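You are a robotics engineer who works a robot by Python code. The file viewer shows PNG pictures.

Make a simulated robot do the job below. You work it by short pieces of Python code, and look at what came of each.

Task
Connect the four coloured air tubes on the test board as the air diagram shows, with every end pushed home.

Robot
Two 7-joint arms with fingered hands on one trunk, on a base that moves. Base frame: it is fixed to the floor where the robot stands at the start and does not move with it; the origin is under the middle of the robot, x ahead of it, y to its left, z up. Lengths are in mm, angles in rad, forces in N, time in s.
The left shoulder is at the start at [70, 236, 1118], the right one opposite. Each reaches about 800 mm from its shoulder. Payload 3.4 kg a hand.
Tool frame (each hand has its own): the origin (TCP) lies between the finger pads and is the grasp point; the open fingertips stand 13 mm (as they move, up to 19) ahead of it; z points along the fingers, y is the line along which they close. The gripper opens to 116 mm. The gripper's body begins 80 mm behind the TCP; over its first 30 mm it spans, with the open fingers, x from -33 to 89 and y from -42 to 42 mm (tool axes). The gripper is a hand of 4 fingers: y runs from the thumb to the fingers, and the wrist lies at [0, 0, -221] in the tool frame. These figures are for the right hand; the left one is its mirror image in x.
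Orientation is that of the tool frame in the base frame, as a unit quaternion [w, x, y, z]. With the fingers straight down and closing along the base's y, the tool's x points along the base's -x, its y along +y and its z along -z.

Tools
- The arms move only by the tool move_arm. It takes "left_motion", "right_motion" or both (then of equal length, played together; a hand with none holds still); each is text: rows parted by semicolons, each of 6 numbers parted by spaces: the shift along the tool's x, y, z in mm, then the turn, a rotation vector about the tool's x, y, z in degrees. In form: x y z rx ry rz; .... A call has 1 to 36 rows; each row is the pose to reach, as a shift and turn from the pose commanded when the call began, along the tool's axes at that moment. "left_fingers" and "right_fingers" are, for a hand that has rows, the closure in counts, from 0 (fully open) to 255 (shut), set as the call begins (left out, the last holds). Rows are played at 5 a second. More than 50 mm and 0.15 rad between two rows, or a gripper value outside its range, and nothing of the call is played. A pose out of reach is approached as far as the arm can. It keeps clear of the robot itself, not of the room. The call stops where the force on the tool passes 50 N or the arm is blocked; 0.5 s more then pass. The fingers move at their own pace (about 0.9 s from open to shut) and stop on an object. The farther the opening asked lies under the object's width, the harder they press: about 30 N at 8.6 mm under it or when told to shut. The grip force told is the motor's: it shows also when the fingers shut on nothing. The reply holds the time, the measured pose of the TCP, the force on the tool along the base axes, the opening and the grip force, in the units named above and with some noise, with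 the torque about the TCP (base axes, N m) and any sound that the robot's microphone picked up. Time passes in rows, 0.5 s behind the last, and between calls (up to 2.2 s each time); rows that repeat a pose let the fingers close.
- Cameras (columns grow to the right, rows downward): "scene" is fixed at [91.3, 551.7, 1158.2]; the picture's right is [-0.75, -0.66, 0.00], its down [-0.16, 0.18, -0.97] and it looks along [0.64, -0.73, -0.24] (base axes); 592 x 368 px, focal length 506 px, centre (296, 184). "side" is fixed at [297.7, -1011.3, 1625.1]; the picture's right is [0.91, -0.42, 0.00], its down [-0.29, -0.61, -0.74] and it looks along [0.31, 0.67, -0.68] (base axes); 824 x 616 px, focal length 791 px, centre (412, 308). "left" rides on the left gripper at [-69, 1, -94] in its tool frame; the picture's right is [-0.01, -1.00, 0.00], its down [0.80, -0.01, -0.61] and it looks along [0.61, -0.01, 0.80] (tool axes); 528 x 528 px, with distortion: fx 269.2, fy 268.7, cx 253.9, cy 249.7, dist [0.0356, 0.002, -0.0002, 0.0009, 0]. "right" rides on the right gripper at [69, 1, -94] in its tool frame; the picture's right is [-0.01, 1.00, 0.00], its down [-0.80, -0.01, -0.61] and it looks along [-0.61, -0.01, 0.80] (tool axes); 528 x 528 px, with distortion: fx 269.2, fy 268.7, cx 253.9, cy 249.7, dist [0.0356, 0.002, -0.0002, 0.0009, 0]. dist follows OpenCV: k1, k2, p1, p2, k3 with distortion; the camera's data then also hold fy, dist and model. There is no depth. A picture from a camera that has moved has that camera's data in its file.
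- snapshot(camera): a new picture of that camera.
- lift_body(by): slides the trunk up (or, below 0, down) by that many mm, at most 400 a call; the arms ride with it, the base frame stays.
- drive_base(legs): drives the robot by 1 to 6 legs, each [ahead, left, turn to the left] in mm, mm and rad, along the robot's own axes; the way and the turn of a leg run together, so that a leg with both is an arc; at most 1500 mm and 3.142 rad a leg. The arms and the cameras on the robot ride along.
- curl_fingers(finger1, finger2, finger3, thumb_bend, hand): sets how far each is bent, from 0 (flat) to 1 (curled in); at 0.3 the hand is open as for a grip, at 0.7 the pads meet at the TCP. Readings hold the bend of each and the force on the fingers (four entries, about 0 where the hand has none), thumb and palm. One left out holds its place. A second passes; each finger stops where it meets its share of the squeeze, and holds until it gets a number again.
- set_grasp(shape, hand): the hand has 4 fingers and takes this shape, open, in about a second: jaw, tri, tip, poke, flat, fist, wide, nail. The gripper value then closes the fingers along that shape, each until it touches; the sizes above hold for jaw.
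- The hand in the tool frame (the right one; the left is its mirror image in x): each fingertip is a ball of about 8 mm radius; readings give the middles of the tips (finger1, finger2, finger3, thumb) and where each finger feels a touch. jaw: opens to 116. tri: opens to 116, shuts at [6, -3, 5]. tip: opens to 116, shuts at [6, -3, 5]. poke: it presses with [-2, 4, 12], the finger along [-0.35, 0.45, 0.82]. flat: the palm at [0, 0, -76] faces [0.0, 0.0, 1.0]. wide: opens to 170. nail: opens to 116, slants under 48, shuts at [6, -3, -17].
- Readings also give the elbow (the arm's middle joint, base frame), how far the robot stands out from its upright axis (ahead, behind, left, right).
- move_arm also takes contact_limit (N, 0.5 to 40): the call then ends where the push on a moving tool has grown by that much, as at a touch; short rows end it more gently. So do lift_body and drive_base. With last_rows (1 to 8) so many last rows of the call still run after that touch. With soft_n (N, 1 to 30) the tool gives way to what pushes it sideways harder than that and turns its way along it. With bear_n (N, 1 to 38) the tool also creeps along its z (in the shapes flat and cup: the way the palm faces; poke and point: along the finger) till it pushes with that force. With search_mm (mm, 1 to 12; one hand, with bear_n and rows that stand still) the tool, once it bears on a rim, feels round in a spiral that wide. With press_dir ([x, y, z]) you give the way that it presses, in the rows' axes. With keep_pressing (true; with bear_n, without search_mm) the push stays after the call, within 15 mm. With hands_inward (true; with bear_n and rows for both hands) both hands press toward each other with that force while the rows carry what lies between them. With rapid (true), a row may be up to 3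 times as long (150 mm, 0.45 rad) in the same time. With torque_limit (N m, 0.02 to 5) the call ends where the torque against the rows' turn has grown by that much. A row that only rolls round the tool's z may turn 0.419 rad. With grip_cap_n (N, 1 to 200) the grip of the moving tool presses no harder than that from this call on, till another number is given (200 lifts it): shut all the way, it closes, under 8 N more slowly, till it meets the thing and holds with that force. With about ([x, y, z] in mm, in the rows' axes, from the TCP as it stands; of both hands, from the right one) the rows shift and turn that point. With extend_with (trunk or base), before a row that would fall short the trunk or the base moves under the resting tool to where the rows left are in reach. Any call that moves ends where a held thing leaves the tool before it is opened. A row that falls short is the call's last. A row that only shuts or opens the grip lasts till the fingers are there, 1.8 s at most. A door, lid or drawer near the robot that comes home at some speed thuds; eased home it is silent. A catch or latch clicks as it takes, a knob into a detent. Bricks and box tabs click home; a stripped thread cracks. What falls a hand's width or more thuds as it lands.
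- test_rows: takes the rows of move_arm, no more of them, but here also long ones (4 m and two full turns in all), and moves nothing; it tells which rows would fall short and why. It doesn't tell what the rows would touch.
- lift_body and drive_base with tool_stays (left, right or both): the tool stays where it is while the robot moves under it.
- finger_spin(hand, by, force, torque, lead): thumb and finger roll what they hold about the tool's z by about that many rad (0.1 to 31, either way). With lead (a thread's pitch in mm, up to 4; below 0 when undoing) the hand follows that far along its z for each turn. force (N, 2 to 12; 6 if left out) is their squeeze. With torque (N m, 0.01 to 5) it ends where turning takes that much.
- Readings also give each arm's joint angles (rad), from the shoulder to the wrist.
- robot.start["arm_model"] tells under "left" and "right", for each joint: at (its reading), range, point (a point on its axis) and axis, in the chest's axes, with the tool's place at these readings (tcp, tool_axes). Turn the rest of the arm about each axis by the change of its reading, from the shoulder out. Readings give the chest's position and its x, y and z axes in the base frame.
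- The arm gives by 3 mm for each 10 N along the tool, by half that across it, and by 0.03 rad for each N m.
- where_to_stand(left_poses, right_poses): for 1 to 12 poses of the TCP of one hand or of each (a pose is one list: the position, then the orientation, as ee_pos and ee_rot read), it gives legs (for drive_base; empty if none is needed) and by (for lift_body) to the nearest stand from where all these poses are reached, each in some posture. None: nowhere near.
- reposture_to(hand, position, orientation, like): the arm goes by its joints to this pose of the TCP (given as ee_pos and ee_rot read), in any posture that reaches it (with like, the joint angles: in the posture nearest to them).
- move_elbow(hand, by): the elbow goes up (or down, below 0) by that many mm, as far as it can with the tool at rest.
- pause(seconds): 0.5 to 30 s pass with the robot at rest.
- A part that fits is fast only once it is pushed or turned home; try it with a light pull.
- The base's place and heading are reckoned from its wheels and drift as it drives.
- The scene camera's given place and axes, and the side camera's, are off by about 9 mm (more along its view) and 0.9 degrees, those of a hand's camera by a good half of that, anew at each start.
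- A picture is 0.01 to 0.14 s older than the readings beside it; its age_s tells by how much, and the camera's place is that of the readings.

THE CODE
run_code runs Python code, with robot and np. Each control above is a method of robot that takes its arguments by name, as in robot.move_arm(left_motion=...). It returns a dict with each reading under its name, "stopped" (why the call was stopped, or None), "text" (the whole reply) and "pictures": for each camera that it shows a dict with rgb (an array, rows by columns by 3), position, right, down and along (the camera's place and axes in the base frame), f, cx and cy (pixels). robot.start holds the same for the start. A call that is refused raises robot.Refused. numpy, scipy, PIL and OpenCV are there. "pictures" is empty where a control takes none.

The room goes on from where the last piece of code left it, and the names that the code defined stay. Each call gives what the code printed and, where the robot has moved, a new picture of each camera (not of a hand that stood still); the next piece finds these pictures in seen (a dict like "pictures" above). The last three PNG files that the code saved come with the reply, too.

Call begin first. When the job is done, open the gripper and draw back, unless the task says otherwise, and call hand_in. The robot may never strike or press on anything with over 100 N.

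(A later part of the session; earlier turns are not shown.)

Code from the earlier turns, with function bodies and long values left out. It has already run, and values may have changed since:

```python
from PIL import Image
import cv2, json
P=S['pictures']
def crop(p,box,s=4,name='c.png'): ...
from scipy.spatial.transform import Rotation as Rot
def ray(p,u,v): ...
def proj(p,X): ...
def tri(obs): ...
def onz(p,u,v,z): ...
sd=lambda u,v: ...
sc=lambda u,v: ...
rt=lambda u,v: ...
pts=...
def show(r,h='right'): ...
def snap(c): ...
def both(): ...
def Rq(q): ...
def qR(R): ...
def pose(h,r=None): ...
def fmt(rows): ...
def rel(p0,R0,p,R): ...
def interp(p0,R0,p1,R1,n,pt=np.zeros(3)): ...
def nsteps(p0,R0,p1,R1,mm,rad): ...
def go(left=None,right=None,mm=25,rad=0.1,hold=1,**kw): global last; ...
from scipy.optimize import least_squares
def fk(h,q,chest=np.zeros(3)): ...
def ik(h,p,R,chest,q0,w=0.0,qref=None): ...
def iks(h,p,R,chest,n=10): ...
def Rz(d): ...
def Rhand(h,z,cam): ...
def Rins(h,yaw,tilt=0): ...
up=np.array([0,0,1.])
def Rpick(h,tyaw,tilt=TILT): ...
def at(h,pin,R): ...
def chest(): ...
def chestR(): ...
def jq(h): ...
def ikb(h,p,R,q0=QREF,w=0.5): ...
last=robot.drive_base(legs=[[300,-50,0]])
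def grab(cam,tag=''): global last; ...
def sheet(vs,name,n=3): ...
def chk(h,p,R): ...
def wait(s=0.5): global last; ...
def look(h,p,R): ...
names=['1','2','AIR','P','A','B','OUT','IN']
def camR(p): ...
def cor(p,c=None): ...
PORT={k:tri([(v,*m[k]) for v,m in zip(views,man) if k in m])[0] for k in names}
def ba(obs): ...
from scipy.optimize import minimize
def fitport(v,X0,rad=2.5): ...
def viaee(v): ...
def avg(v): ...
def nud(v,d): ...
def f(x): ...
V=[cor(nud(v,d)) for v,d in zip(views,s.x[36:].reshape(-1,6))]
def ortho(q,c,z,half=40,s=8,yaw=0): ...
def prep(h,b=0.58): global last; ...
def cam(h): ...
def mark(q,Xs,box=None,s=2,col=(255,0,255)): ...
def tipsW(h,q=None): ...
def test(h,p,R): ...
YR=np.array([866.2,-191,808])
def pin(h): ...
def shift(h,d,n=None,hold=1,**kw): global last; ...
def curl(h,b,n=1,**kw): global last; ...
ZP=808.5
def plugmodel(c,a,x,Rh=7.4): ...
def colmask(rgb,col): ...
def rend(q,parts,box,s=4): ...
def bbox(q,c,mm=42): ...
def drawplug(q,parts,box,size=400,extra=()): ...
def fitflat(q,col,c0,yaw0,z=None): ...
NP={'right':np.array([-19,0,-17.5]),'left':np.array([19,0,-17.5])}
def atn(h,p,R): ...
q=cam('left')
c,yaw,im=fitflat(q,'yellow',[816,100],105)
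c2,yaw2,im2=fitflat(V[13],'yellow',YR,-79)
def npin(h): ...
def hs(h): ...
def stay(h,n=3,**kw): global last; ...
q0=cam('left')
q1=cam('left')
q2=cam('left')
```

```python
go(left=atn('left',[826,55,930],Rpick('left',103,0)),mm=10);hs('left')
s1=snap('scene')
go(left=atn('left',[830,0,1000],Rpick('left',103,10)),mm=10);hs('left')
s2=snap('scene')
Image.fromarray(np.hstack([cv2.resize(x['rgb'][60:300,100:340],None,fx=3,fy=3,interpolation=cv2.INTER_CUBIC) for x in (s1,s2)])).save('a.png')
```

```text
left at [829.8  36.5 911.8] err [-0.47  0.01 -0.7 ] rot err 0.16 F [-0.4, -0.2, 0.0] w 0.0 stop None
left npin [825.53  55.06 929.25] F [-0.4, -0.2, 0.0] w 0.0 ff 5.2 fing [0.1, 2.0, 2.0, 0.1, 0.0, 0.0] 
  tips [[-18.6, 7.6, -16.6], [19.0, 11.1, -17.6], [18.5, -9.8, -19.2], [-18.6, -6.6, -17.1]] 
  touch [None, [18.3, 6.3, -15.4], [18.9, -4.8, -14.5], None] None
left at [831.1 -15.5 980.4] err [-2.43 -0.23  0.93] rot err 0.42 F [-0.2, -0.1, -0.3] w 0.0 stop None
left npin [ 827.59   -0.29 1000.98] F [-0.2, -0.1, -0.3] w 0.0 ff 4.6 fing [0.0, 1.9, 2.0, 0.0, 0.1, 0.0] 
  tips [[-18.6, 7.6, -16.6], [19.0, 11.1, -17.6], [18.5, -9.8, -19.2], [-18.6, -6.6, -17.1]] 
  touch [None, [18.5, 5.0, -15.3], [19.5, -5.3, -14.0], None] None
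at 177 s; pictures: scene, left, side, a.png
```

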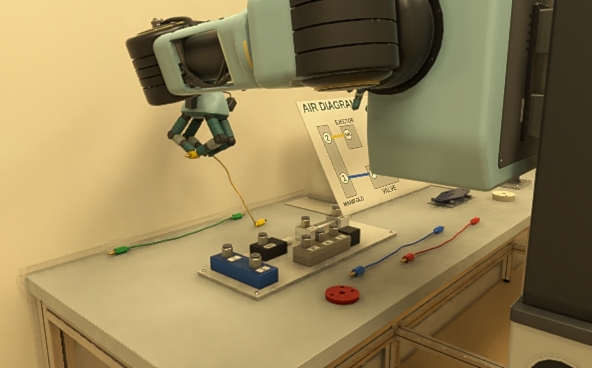

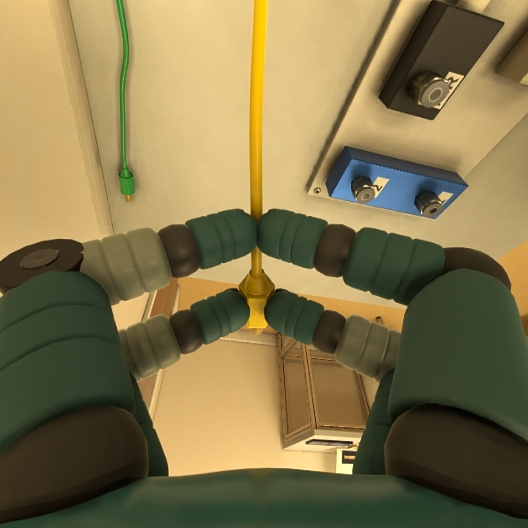

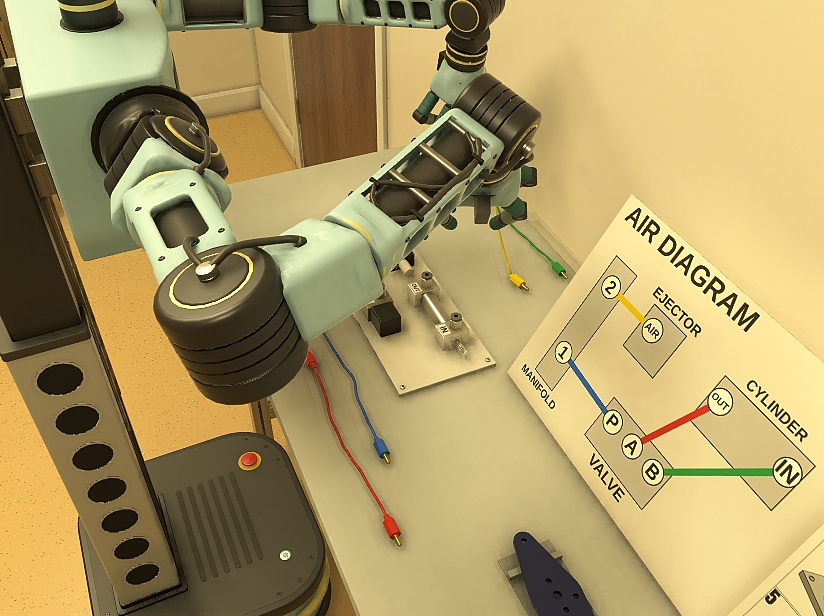

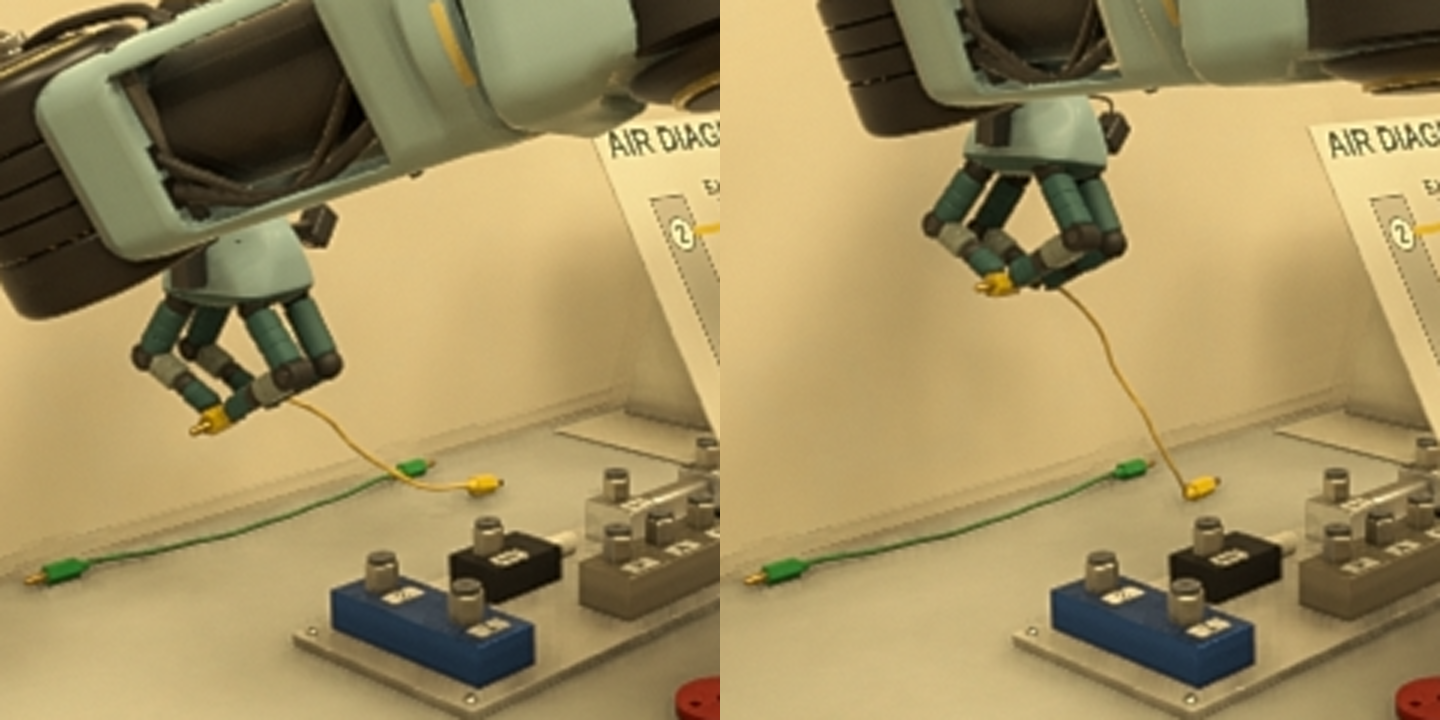

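```python
tg=atn('left',[815,-20,1100],Rpick('left',103,10));print(test('left',*tg))
go(left=atn('left',[825,-20,1050],Rpick('left',103,10)),mm=8);s0=snap('scene')
go(left=tg,mm=8);hs('left');print(jq('left'),chest())
s1=snap('scene');wait(3);s2=snap('scene')
Image.fromarray(np.hstack([cv2.resize(x['rgb'][60:280,160:300],None,fx=3.5,fy=3.5,interpolation=cv2.INTER_CUBIC) for x in (s0,s1,s2)])).save('a.png')
```

```text
every row is in reach
left fingertips at the last pose, as now bent (base frame): [[832.0, -54.0, 1093.0], [827.0, -17.0, 1100.0], [807.0, -22.0, 1101.0], [819.0, -57.0, 1093.0]]
left at [ 829.6  -34.8 1029.2] err [ 1.07  0.47 -0.27] rot err 0.21 F [0.3, 0.0, -0.3] w 0.0 stop None
left at [ 818.1  -35.3 1079.2] err [-0.43 -0.03 -0.27] rot err 0.42 F [0.1, -0.4, -0.7] w 0.0 stop None
left npin [ 814.42  -19.95 1099.65] F [0.1, -0.4, -0.7] w 0.0 ff 30.1 fing [0.1, 24.0, 24.2, 0.1, 0.0, 0.0] 
  tips [[-18.4, 5.5, -18.1], [18.6, 10.5, -18.3], [19.3, -8.5, -19.6], [-18.9, -4.6, -16.5]] 
  touch [None, [20.1, 6.3, -13.3], [18.8, -5.8, -12.6], None] None
[ 1.76  0.01 -1.49  0.98  1.62 -1.9   1.2 ] [ 298.1  -48.8 1186.4]
at 185 s; pictures: scene, left, side, a.png
```

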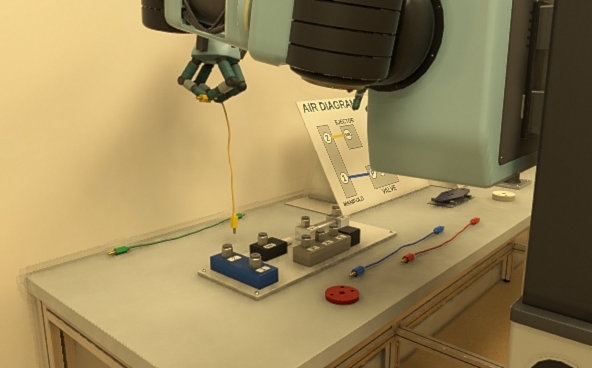

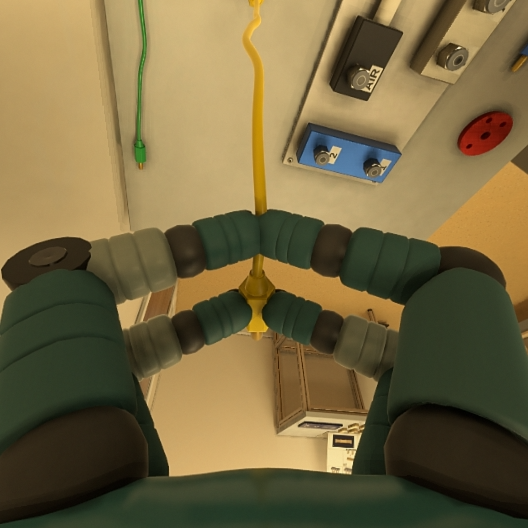

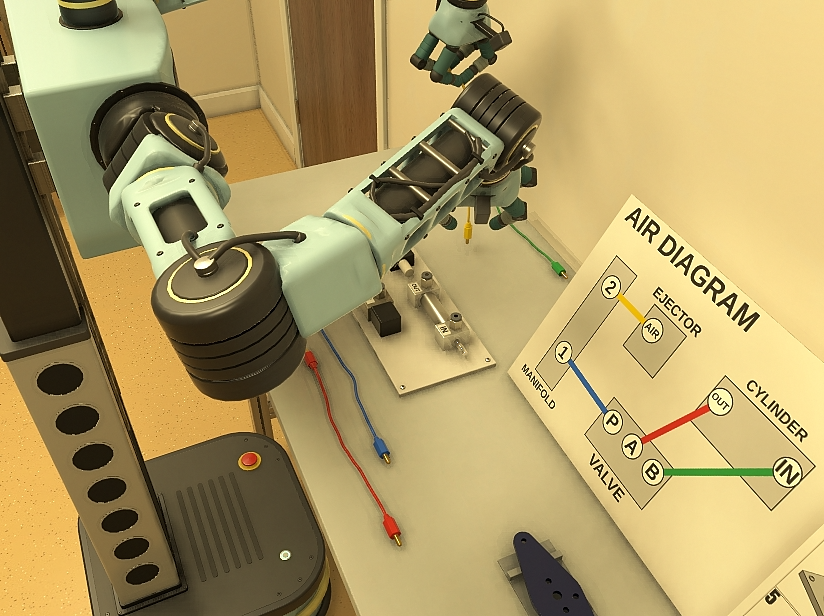

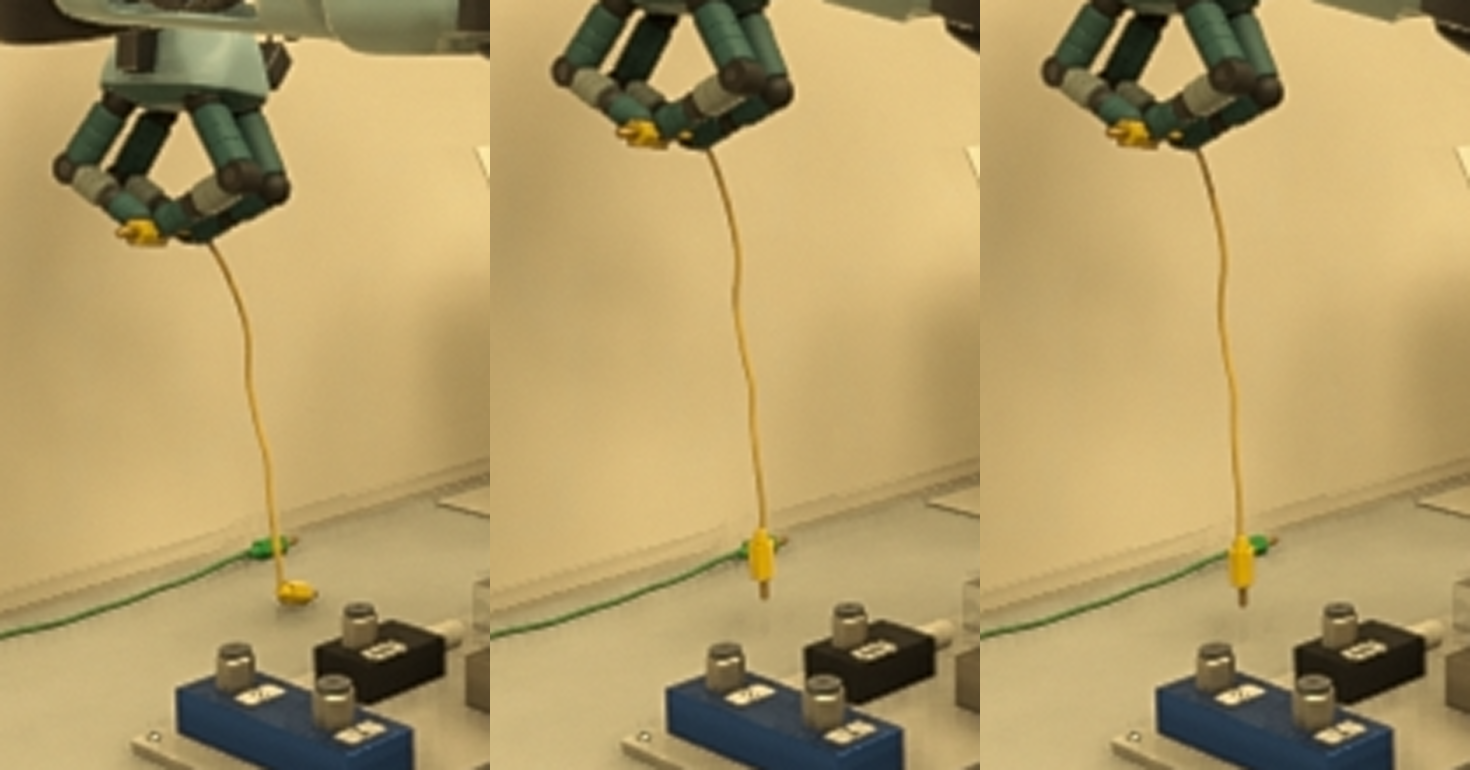

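```python
ALPHA=40.
PA={'right':np.array([19,0,4.5]),'left':np.array([-19,0,4.5])}
def RA(h,yaw,al=None):
    al=np.radians(al or ALPHA);return Rhand(h,Rz(yaw)@[np.sin(al),0,-np.cos(al)],[0,0,-1])
def ata(h,p,R): return np.array(p,float)-R@PA[h],R
def apin(h):
    p,R=pose(h);return p+R@PA[h]
def roll(h,deg):
    global last
    n=int(np.ceil(abs(deg)/12));last=robot.move_arm(**{h+'_motion':fmt([[0,0,0,0,0,deg*(i+1)/n] for i in range(n)])});print(jq(h),last['stopped'])
robot.set_grasp(shape='jaw',hand='right')
go(right=([660,-290,1020],Rins('right',50,50)),right_fingers=150);print(jq('right'))
roll('right',-180)
go(left=atn('left',[745,0,1175],Rpick('left',100,10)),mm=8);hs('left');print(jq('left'))
tg=ata('right',[680,-130,935],RA('right',45));print(test('right',*tg))
go(right=tg);print(jq('right'),last['right_elbow'])
```

```text
right at [ 660.9 -291.3 1022.5] err [ 0.9 -1.3  2.5] rot err 0.99 F [0.6, 0.6, -0.4] w 46.5 stop None
[ 0.78  2.02 -0.86  2.51  2.04 -0.65  1.1 ]
[ 1.11  1.94 -1.15  2.51  1.91 -0.78 -1.97] None
left at [ 747.7  -14.9 1154.2] err [-0.02  0.53 -0.27] rot err 0.18 F [1.0, 0.4, -0.1] w 0.0 stop None
left npin [ 745.      0.5  1174.76] F [1.0, 0.4, -0.1] w 0.0 ff 29.4 fing [0.0, 25.5, 25.8, 0.0, 0.0, 0.0] 
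  tips [[-18.4, 5.5, -18.1], [18.6, 10.5, -18.3], [19.3, -8.5, -19.6], [-18.9, -4.6, -16.5]] 
  touch [None, [19.1, 5.8, -12.8], [18.7, -5.3, -12.9], None] None
[ 2.12  0.18 -1.7   1.32  2.05 -1.84  1.3 ]
right hand would fall short: row 1, 2, 3, 4, 5, 6, 7, 8 (row 1: joint 4 at its end (1 is at the shoulder); short by 18.0 mm and 0.017 rad; another posture of the arm reaches the last pose; with extend_with the robot looks for a place from which the rows are in reach)
right fingertips at the last pose, as now bent (base frame): [[657.0, -108.0, 933.0], [677.0, -88.0, 958.0], [723.0, -133.0, 957.0], [702.0, -154.0, 934.0]]
right at [ 662.7 -287.2 1020.7] err [ -25.55 -165.45   70.04] rot err 5.52 F [-0.4, 0.1, -0.6] w 48.5 stop None
[ 1.12  1.91 -1.16  2.52  1.88 -0.78 -1.93] [312.1, -549.1, 1225.4]
at 198 s; pictures: scene, right, left, side
```

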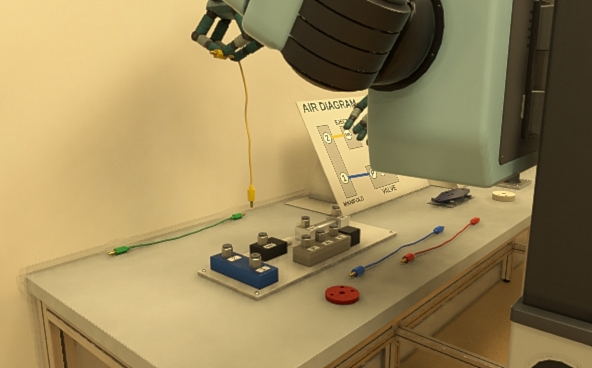

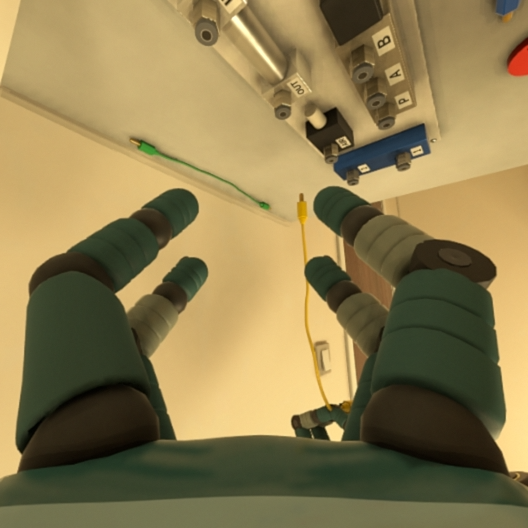

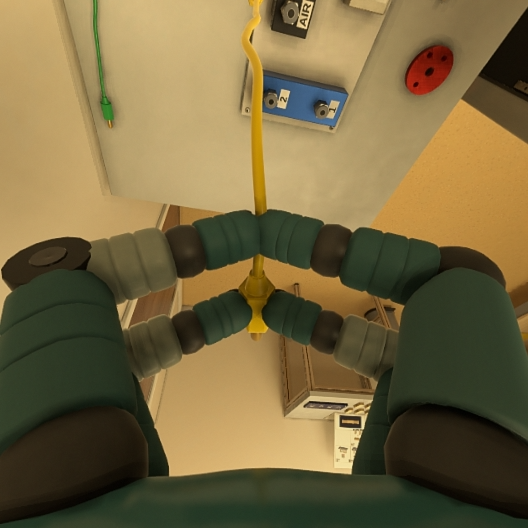

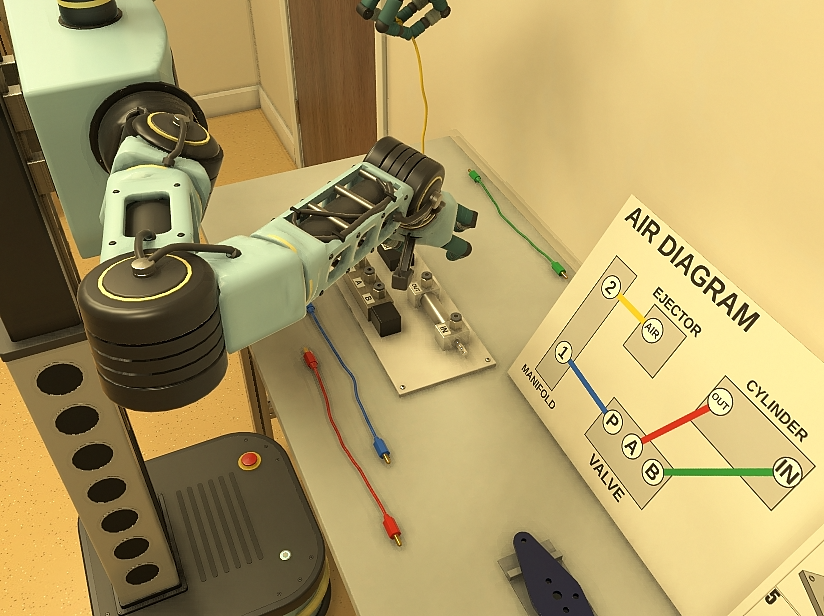

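```python
FIX={}
for cn,idx in (('side',0),('scene',1)):
    p=dict(P[cn]);ks=names;uv=np.array([pts[k][idx][1:] for k in ks])-0.4
    X=np.array([PORT[k] for k in ks])
    extra={'side':[([867.6,-191,807.5],(515.1,277.6)),([808.8,101.3,807.5],(404.6,191.6)),([941.8,-199.7,807.5],(557.9,267.9)),([950.2,99,807.5],(473.9,174.6))],
           'scene':[([867.6,-191,807.5],(257.3,222.9)),([808.8,101.3,807.5],(162.3,268.6)),([941.8,-199.7,807.5],(236.9,215.6)),([950.2,99,807.5],(120.6,249.6))]}[cn]
    X=np.vstack([X,[e[0] for e in extra]]);uv=np.vstack([uv,[e[1] for e in extra]]);w=np.r_[np.ones(8)/.3,np.ones(4)/1.]
    s=least_squares(lambda d:np.r_[((proj(nud(p,d),X)-uv)*w[:,None]).ravel(),d[:3]/12,d[3:]/1.2],np.zeros(6))
    print(cn,s.x,np.abs(proj(nud(p,s.x),X)-uv).max());FIX[cn]=nud(p,s.x)
def fix(cn):
    q=dict(FIX[cn]);q['rgb']=snap(cn)['rgb'];q['cam']=cn;return q
qr=cam('right');qs=fix('scene')
X,e=tri([(qr,302,209),(qs,251,193)]);print(X,e)
def gos(h,wps,**kw):
    for w in wps:
        t=test(h,*w)
        if not t.startswith('every'): print(t);return False
        go(**{h:w},**kw)
    return True
gos('right',[ata('right',[715,-260,1000],RA('right',65)),ata('right',X-Rz(65)@[60,0,0]+[0,0,10],RA('right',65))]);print(jq('right'),last['right_elbow'])
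```

```text
side [ 8.41 13.84 -1.4   0.13 -0.51  0.12] 1.061870892060142
scene [ 4.14 17.81  4.83 -0.46  0.02 -0.69] 1.0075471492909287
[758.37 -70.67 917.16] [4.11 4.11]
right at [ 721.  -249.4 1014.5] err [ 1.07  0.03 -1.16] rot err 0.25 F [0.3, 0.4, -0.4] w 48.5 stop None
right at [ 738.2 -114.8  943.7] err [ 0.26 -0.32  0.88] rot err 0.22 F [0.7, 0.6, -0.4] w 48.1 stop None
[ 1.06  1.02 -1.27  2.17  1.3  -0.9  -1.61] [512.9, -500.5, 1113.4]
at 204 s; pictures: scene, right, side
```

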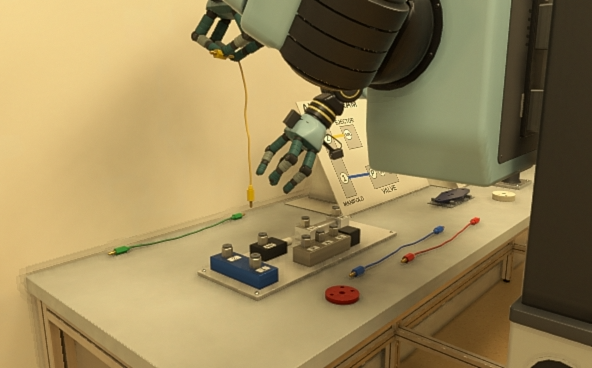

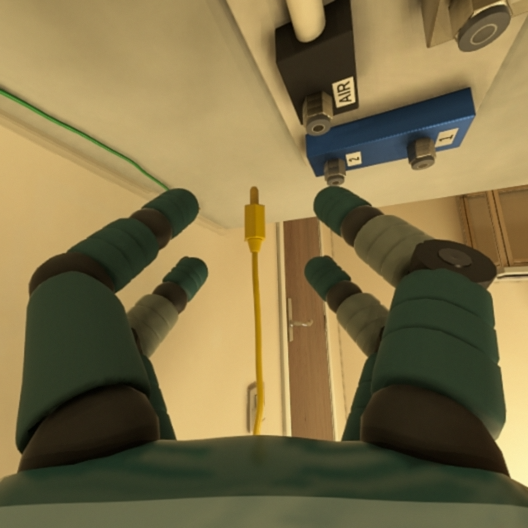

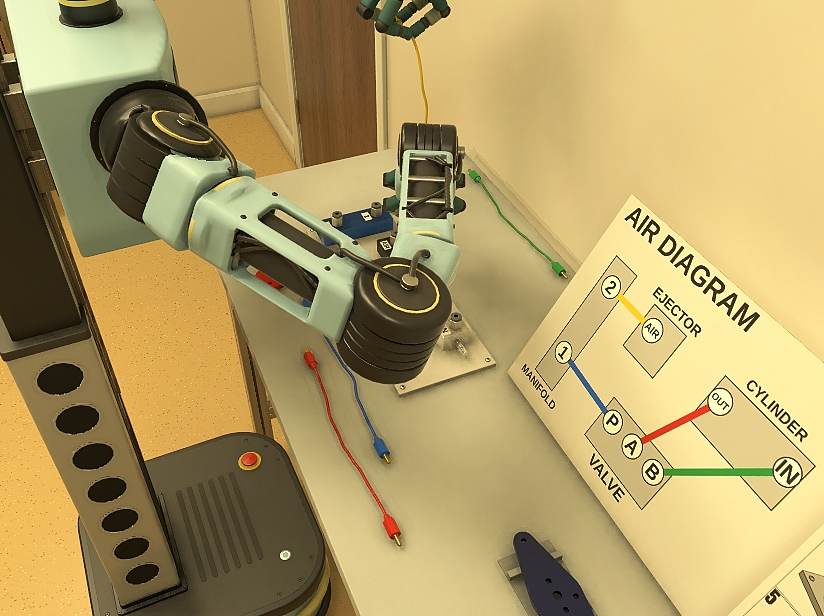

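```python
_cm=colmask
def colmask(rgb,col):
    if col!='yellow': return _cm(rgb,col)
    f=cv2.GaussianBlur(rgb,(0,0),0.5).astype(float)+1;r,g,b=f[...,0],f[...,1],f[...,2];sg=lambda v:np.clip(v+.5,0,1)
    return sg((0.28-b/r)/0.3)*sg((g/r-.58)/.08)
def hang(x):
    a=Rot.from_rotvec(np.radians([x[3],x[4],0])).as_matrix()@-up
    return plugmodel(np.array(x[:3]),a,Rz(x[5])@[1,0,0]),a
def ridges(q,im,parts,box,size):
    s=size/max(box[2]-box[0],box[3]-box[1]);B=parts[0];c=B.mean(0)
    for i in range(6):
        m=(B[i]+B[i+6])/2
        if (m-c)@(q['position']-c)>0:
            uv=(proj(q,B[[i,i+6]])-box[:2]+.5)*s-.5
            for u in uv: cv2.circle(im,tuple(np.round(u).astype(int)),2,(0,255,255),-1)
    return im
def fithang(qs,col,c0,roll=0.,free=(0,1,2),x0=None,size=400,search=True):
    x0=np.r_[c0,0,0,roll] if x0 is None else np.array(x0,float);free=list(free)
    boxes=[bbox(q,np.array(x0[:3]),38) for q in qs];Ms=[colmask(q['rgb'][b[1]:b[3],b[0]:b[2]],col) for q,b in zip(qs,boxes)]
    def full(y): x=x0.copy();x[free]=y;return x
    def cost(y):
        m=hang(full(y))[0];t=0
        for q,b,M in zip(qs,boxes,Ms):
            A=rend(q,m[:3],b);t+=((A-M)**2*(1-rend(q,m[3:],b)*(1-A))).sum()
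        return t
    y=x0[free]
    if search:
        g=(-8,0,8);y=min((y+np.r_[a,b,c,np.zeros(len(free)-3)] for a in g for b in g for c in g),key=cost)
    for k in (4,1.5): y=minimize(cost,y,method='Nelder-Mead',options={'initial_simplex':y+np.vstack([0*y,k*np.eye(len(y))]),'xatol':.05,'fatol':.05}).x
    x=full(y);m=hang(x)[0]
    return x,np.hstack([ridges(q,drawplug(q,m,b,size),m,b,size) for q,b in zip(qs,boxes)])
qa=cam('right')
shift('right',Rz(65)@[15,-30,0]);qb=cam('right')
X,e=tri([(qr,302,209),(qa,255,222)]);print(X,e)
x,im=fithang([qa,qb,qr],'yellow',X,65);print(x)
raw=np.hstack([drawplug(q,[],bbox(q,x[:3],38)) for q in (qa,qb,qr)])
Image.fromarray(np.vstack([im,raw])).save('a.png')
```

```text
right pin [778.36 -97.28 952.16] F [0.2, -0.4, -0.2] M [0.0, 0.0, 0.02] w 48.1 fing [0.1, 0.0, 0.0, 0.0, 0.0, 0.0] stop None
[758.27 -69.12 913.38] [0.97 0.97]
[758.65 -70.97 915.72   0.     0.    65.  ]
at 209 s; pictures: scene, right, side, a.png
```

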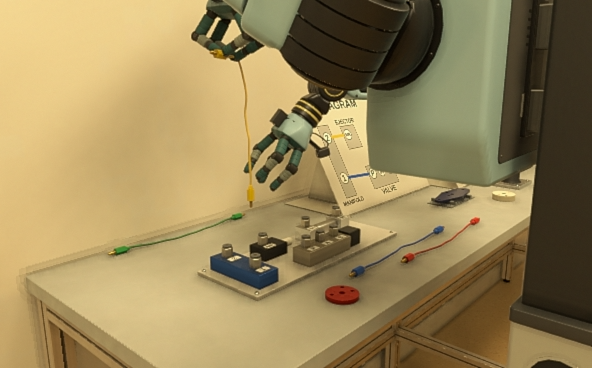

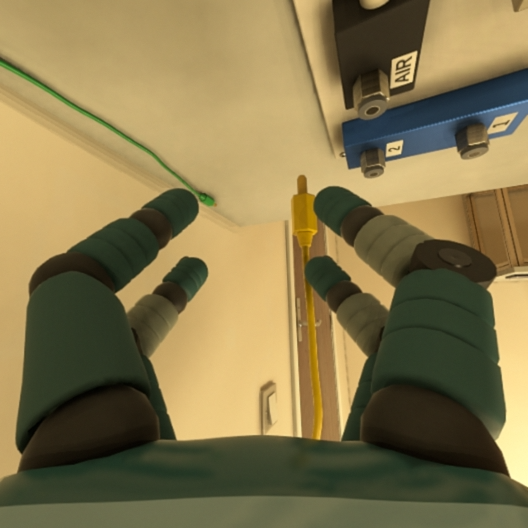

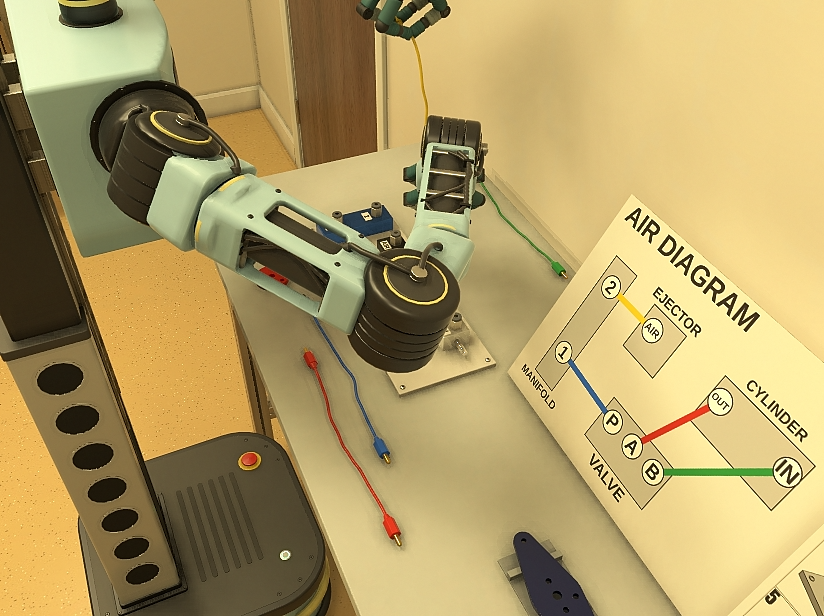

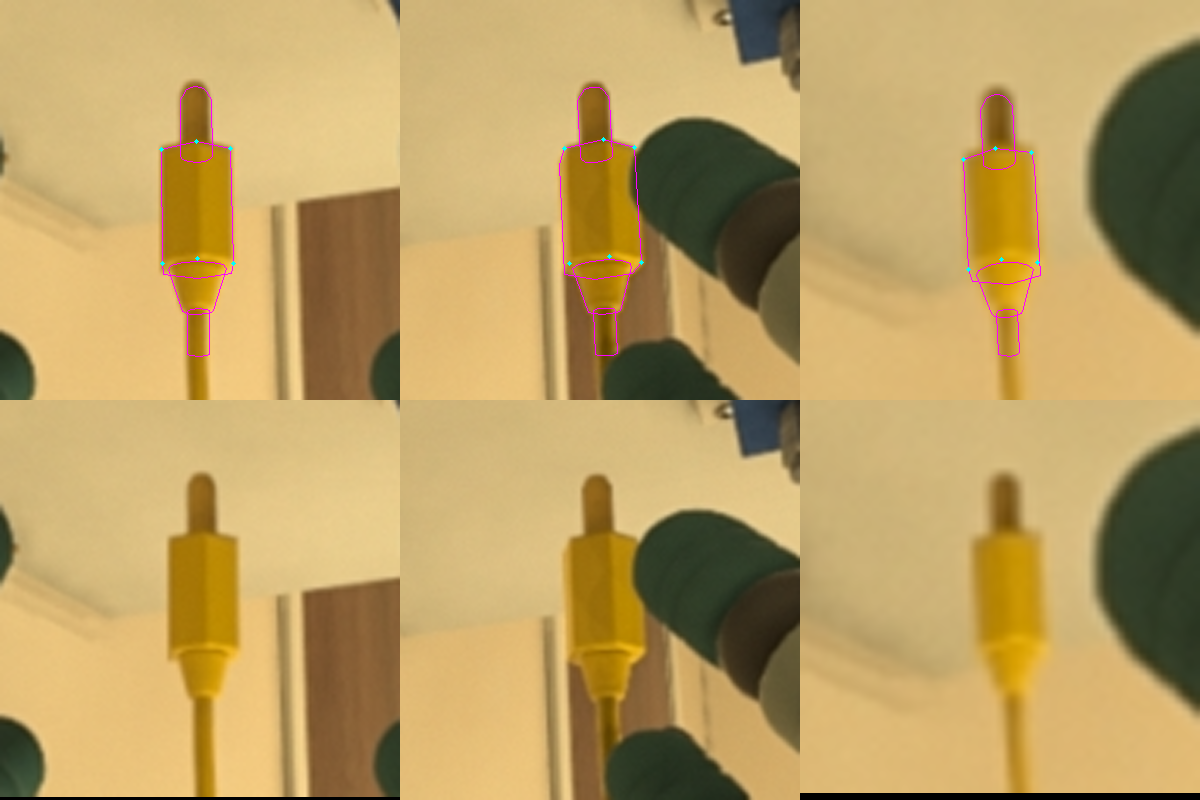

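```python
yawR=68
go(right=ata('right',x[:3]-Rz(yawR)@[35,0,0]+[0,0,3],RA('right',yawR)),mm=10,right_fingers=175);qc=cam('right')
go(right=ata('right',x[:3]+[0,0,2],RA('right',yawR)),mm=8);wait(1);qd=cam('right')
x2,im=fithang([qd,qc,qb,qa],'yellow',x[:3],70,search=False);print(x2,apin('right'))
x3,im3=fithang([qd],'yellow',x[:3],70,search=False);print(x3)
print('in hand frame',Rz(yawR).T@(x2[:3]-apin('right')),Rz(yawR).T@(x3[:3]-apin('right')))
Image.fromarray(im).save('a.png')
```

```text
right at [749.9 -93.3 933.7] err [-0.   -0.69 -0.68] rot err 0.37 F [0.7, -0.3, -0.1] w 35.2 stop None
right at [763.9 -60.5 934.4] err [ 0.88 -0.34  1.02] rot err 0.36 F [0.0, 0.3, -0.7] w 35.5 stop None
[759.71 -70.   915.13   0.     0.    70.  ] [759.38 -71.3  919.08]
[760.68 -68.66 914.99   0.     0.    70.  ]
in hand frame [ 1.33  0.18 -3.96] [ 2.93 -0.22 -4.09]
at 216 s; pictures: scene, right, side, a.png
```

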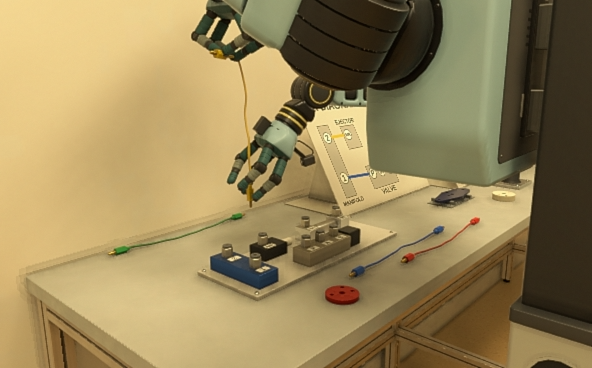

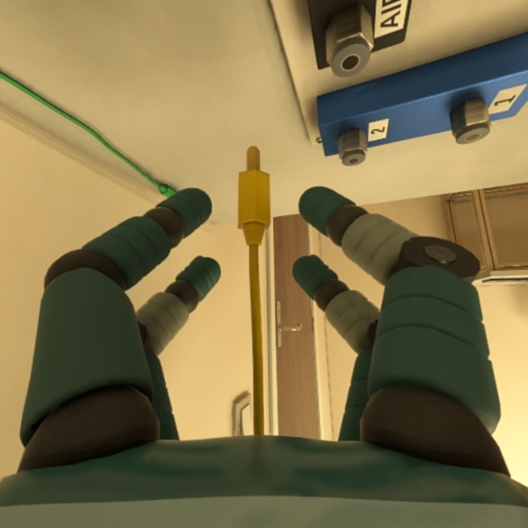

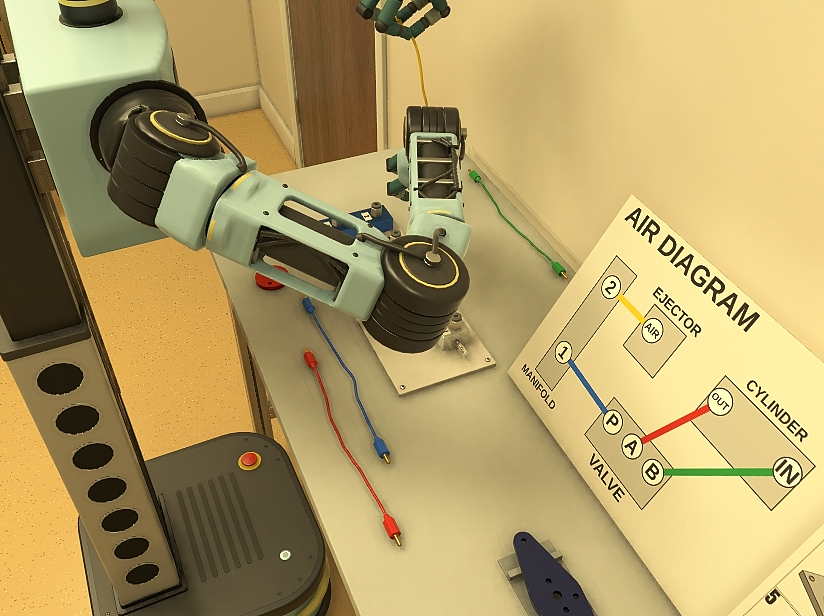

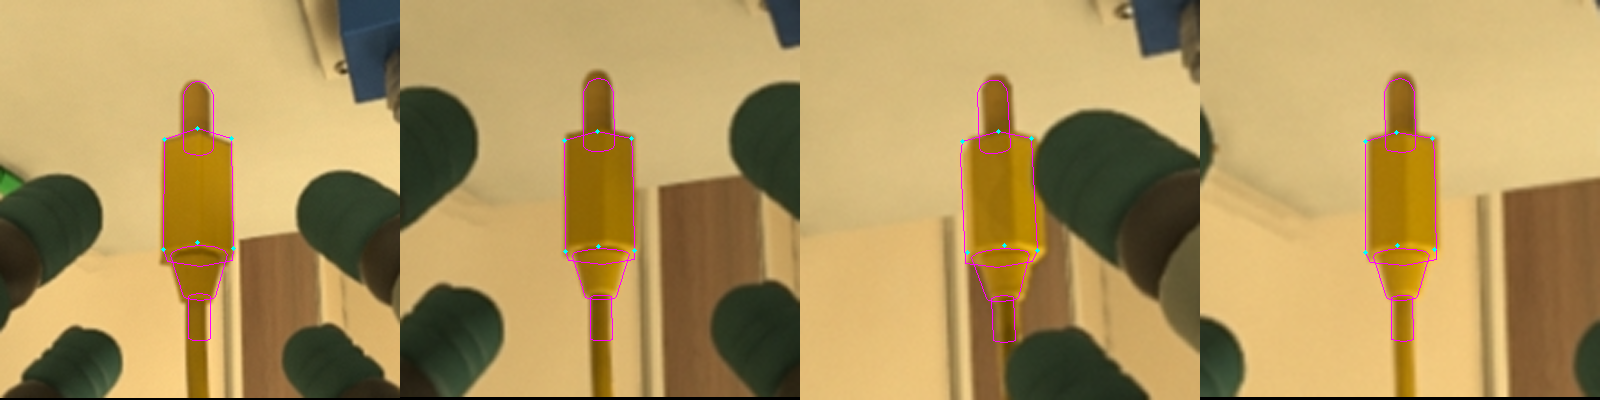

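```python
shift('right',Rz(yawR)@[2.8,0,-2],n=2)
stay('right',4,right_fingers=212)
stay('right',10,right_fingers=255,grip_cap_n=200)
wait(2);hs('right');qd=cam('right')
x3,im3=fithang([qd],'yellow',apin('right'),70,search=False);print(x3,Rz(yawR).T@(x3[:3]-apin('right')))
Image.fromarray(np.hstack([im3,drawplug(qd,[],bbox(qd,x3[:3],38),extra=tipsW('right',qd))])).save('a.png')
```

```text
right pin [771.3  -41.27 940.6 ] F [-0.1, 0.2, -0.7] M [0.02, 0.01, 0.01] w 35.5 fing [0.1, 0.1, 0.1, 0.1, 0.0, 0.0] stop None
right npin [765.68 -53.91 957.21] F [0.0, 0.1, -0.2] w 20.7 ff 0.1 fing [0.1, 0.0, 0.0, 0.1, 0.0, 0.0] 
  tips [[19.3, 18.0, 4.2], [-19.0, 16.5, 4.7], [-18.8, -16.9, 4.5], [19.2, -18.0, 4.0]] 
  touch None None
right npin [765.68 -53.91 957.21] F [1.1, 0.3, -0.8] w 0.0 ff 0.0 fing [0.0, 0.0, 0.0, 0.0, 0.0, 0.0] 
  tips [[19.8, 9.6, 3.9], [-18.7, 7.4, 6.3], [-19.2, -6.2, 5.4], [18.7, -8.6, 4.9]] 
  touch None stopped in row 7 (right hand): the held thing left the tool; the commanded pose is now the measured one
right npin [765.68 -53.91 957.21] F [-0.6, 0.5, -0.7] w 0.0 ff 30.0 fing [0.0, 0.0, 0.0, 0.0, 0.0, 0.0] 
  tips [[18.7, 6.3, 4.0], [-19.2, 5.1, 5.7], [-18.7, -4.3, 4.2], [18.9, -1.7, 2.0]] 
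  touch None None
[750.22 -84.82 917.85   0.     0.    70.  ] [-19.33   2.94   1.87]
at 225 s; pictures: scene, right, side, a.png
```

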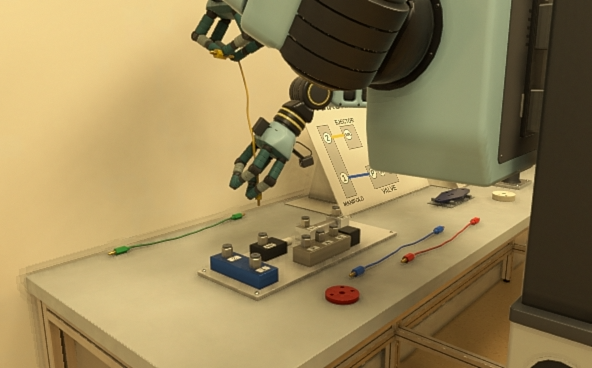

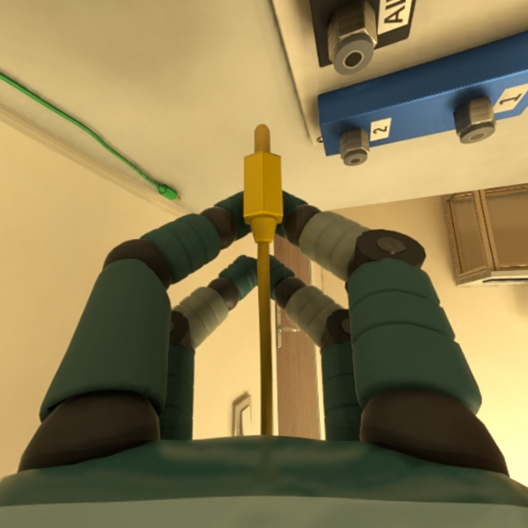

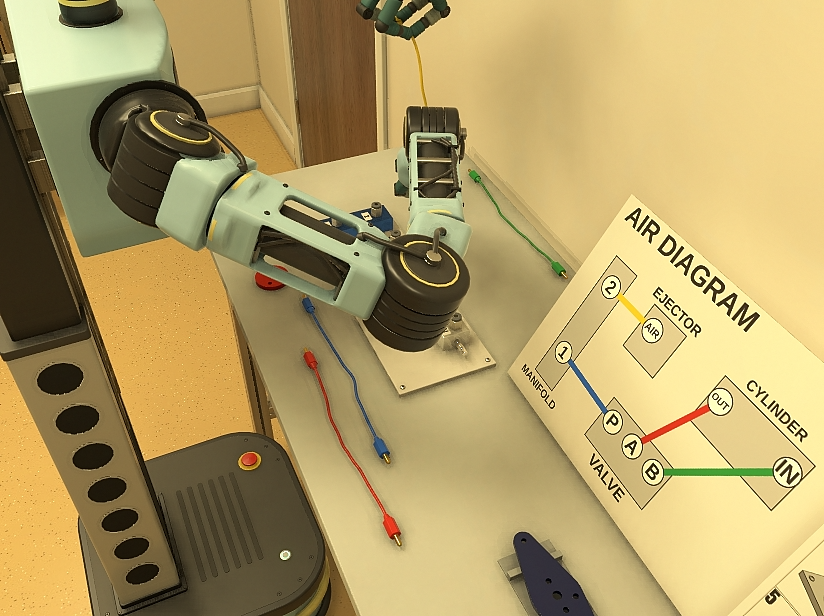

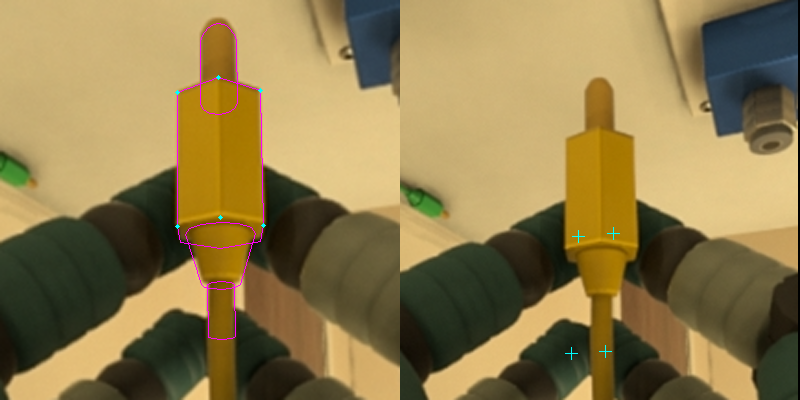

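```python
def plugmodel(c,a,x,Rh=7.5):
    a=a/np.linalg.norm(a);x=x-a*(x@a);x/=np.linalg.norm(x);y=np.cross(a,x)
    def ring(s,r,n): 
        th=np.arange(n)*2*np.pi/n;return c+a*s+r*(np.outer(np.cos(th),x)+np.outer(np.sin(th),y))
    return [np.vstack([ring(-11,Rh,6),ring(11,Rh,6)]),np.vstack([ring(-11,5.4,12),ring(-19,3.1,12)]),np.vstack([ring(-19,2,8),ring(-27,2,8)]),np.vstack([ring(11,3,12),ring(23,3,12),ring(25.1,2.1,12),ring(26,.5,6)])]
stay('right',4,right_fingers=150)
c0=x2[:3]
go(right=ata('right',c0-Rz(yawR)@[25,0,0]+[0,0,2],RA('right',yawR)),mm=8)
go(right=ata('right',c0-Rz(100)@[25,0,0]+[0,0,8],RA('right',100)),mm=10);wait(3);q1=cam('right')
go(right=ata('right',c0-Rz(50)@[22,0,0]+[0,0,8],RA('right',50)),mm=10);q2=cam('right')
x4,im=fithang([q1,q2],'yellow',c0,70,search=False);print(x4)
for q in (q1,q2): print('single',fithang([q],'yellow',x4[:3],70,search=False)[0])
go(right=ata('right',x4[:3]-Rz(yawR)@[20,0,0]+[0,0,2],RA('right',yawR)),mm=10,right_fingers=180)
go(right=ata('right',x4[:3]+[0,0,2],RA('right',yawR)),mm=8);q3=cam('right')
x5,im5=fithang([q3],'yellow',x4[:3],70,search=False);print(x5,Rz(yawR).T@(x4[:3]-apin('right')),Rz(yawR).T@(x5[:3]-apin('right')))
Image.fromarray(np.hstack([im,im5])).save('a.png')
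```

```text
right npin [765.68 -53.91 957.21] F [-0.7, -1.0, 0.4] w 46.9 ff 0.0 fing [0.1, 0.0, 0.0, 0.0, 0.1, 0.1] 
  tips [[19.1, 31.6, 5.0], [-18.6, 32.2, 3.5], [-19.0, -32.3, 4.7], [19.3, -32.0, 4.8]] 
  touch None None
right at [755.3 -82.8 933.5] err [ 0.58 -0.43  0.71] rot err 0.32 F [0.1, -0.1, -0.2] w 46.9 stop None
right at [760.6 -82.3 939.9] err [-1.43  0.84  1.11] rot err 0.48 F [-0.4, -0.7, -0.5] w 47.0 stop None
right at [753.6 -79.4 939. ] err [ 0.53 -1.48  0.21] rot err 0.32 F [-0.1, 0.2, 0.0] w 47.0 stop None
[759.4  -70.65 914.95   0.     0.    70.  ]
single [758.26 -63.34 912.76   0.     0.    70.  ]
single [760.87 -68.87 913.63   0.     0.    70.  ]
right at [755.5 -76.5 933.3] err [-0.77  1.88  0.69] rot err 0.41 F [-0.1, 0.0, -0.2] w 32.9 stop None
right at [764.1 -59.5 931.3] err [ 0.34  0.34 -1.31] rot err 0.46 F [0.4, 0.3, -0.7] w 33.1 stop None
[760.89 -64.79 913.11   0.     0.    70.  ] [-0.22  0.37 -0.65] [ 5.78  1.18 -2.48]
at 244 s; pictures: scene, right, side, a.png
```

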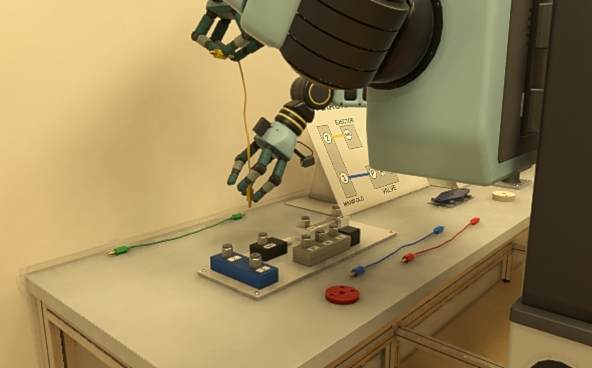

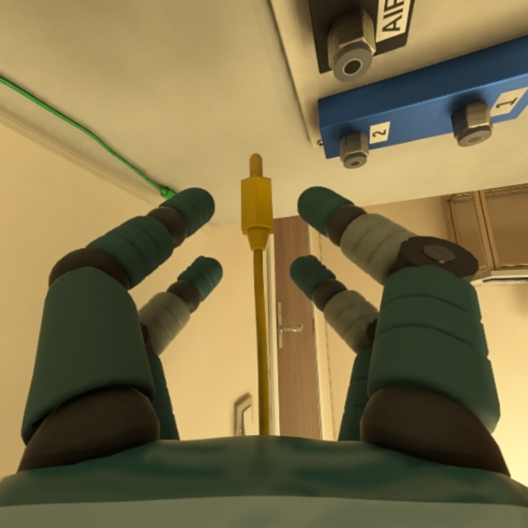

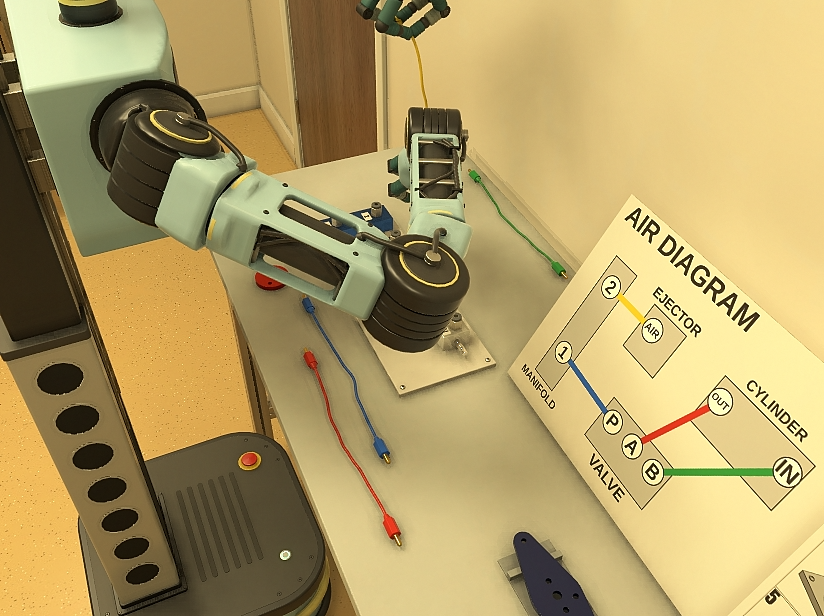

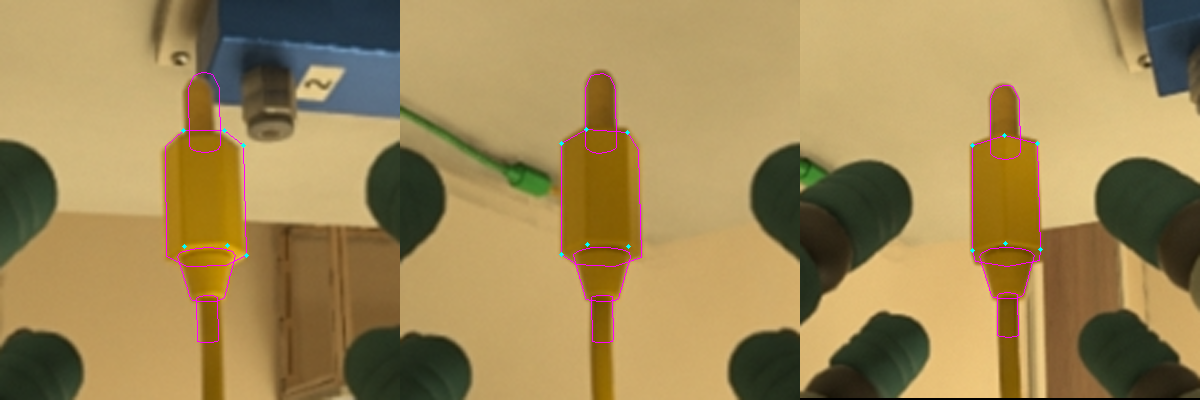

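```python
stay('right',4,right_fingers=210,grip_cap_n=4)
ims=[]
def hv(h,q=None):
    q=q or cam(h);return mark(q,list(tipsW(h,q)),(195,130,325,290),s=3)
stay('right',6,right_fingers=255,grip_cap_n=4);ims.append(hv('right'));hs('right')
wait(3);hs('right');ims.append(hv('right'))
Image.fromarray(np.hstack(ims)).save('a.png')
```

```text
right npin [765.41 -56.53 956.9 ] F [0.3, -0.7, -0.1] w 20.1 ff 0.0 fing [0.0, 0.0, 0.1, 0.1, 0.0, 0.0] 
  tips [[19.0, 17.6, 4.5], [-18.3, 18.5, 5.5], [-19.4, -17.6, 4.7], [18.7, -17.7, 4.3]] 
  touch None None
right npin [765.41 -56.53 956.9 ] F [0.5, 0.1, 0.3] w 6.3 ff 3.8 fing [3.9, 0.1, 0.0, 0.1, 3.9, 0.1] 
  tips [[18.7, 13.6, 5.1], [-18.8, 6.2, 4.3], [-19.3, -6.5, 4.2], [19.0, -12.3, 4.1]] 
  touch [[18.1, 7.1, 5.2], None, None, [18.8, -5.9, 4.1]] None
right npin [765.41 -56.53 956.8 ] F [-0.1, 0.9, 0.9] w 6.3 ff 4.4 fing [4.0, 0.1, 0.0, 0.0, 3.8, 0.0] 
  tips [[18.7, 13.6, 5.1], [-18.8, 6.2, 4.3], [-19.3, -6.5, 4.2], [19.0, -12.3, 4.1]] 
  touch [[18.0, 6.7, 4.8], None, None, [19.3, -6.6, 3.4]] None
right npin [765.41 -56.53 956.8 ] F [-0.1, 0.3, 0.4] w 6.4 ff 4.0 fing [3.8, 0.0, 0.1, 0.0, 3.8, 0.0] 
  tips [[18.7, 13.6, 5.1], [-18.8, 6.2, 4.3], [-19.3, -6.5, 4.2], [19.0, -12.3, 4.1]] 
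  touch [[17.6, 6.9, 4.9], None, None, [19.9, -5.5, 3.8]] None
at 253 s; pictures: scene, right, side, a.png
```

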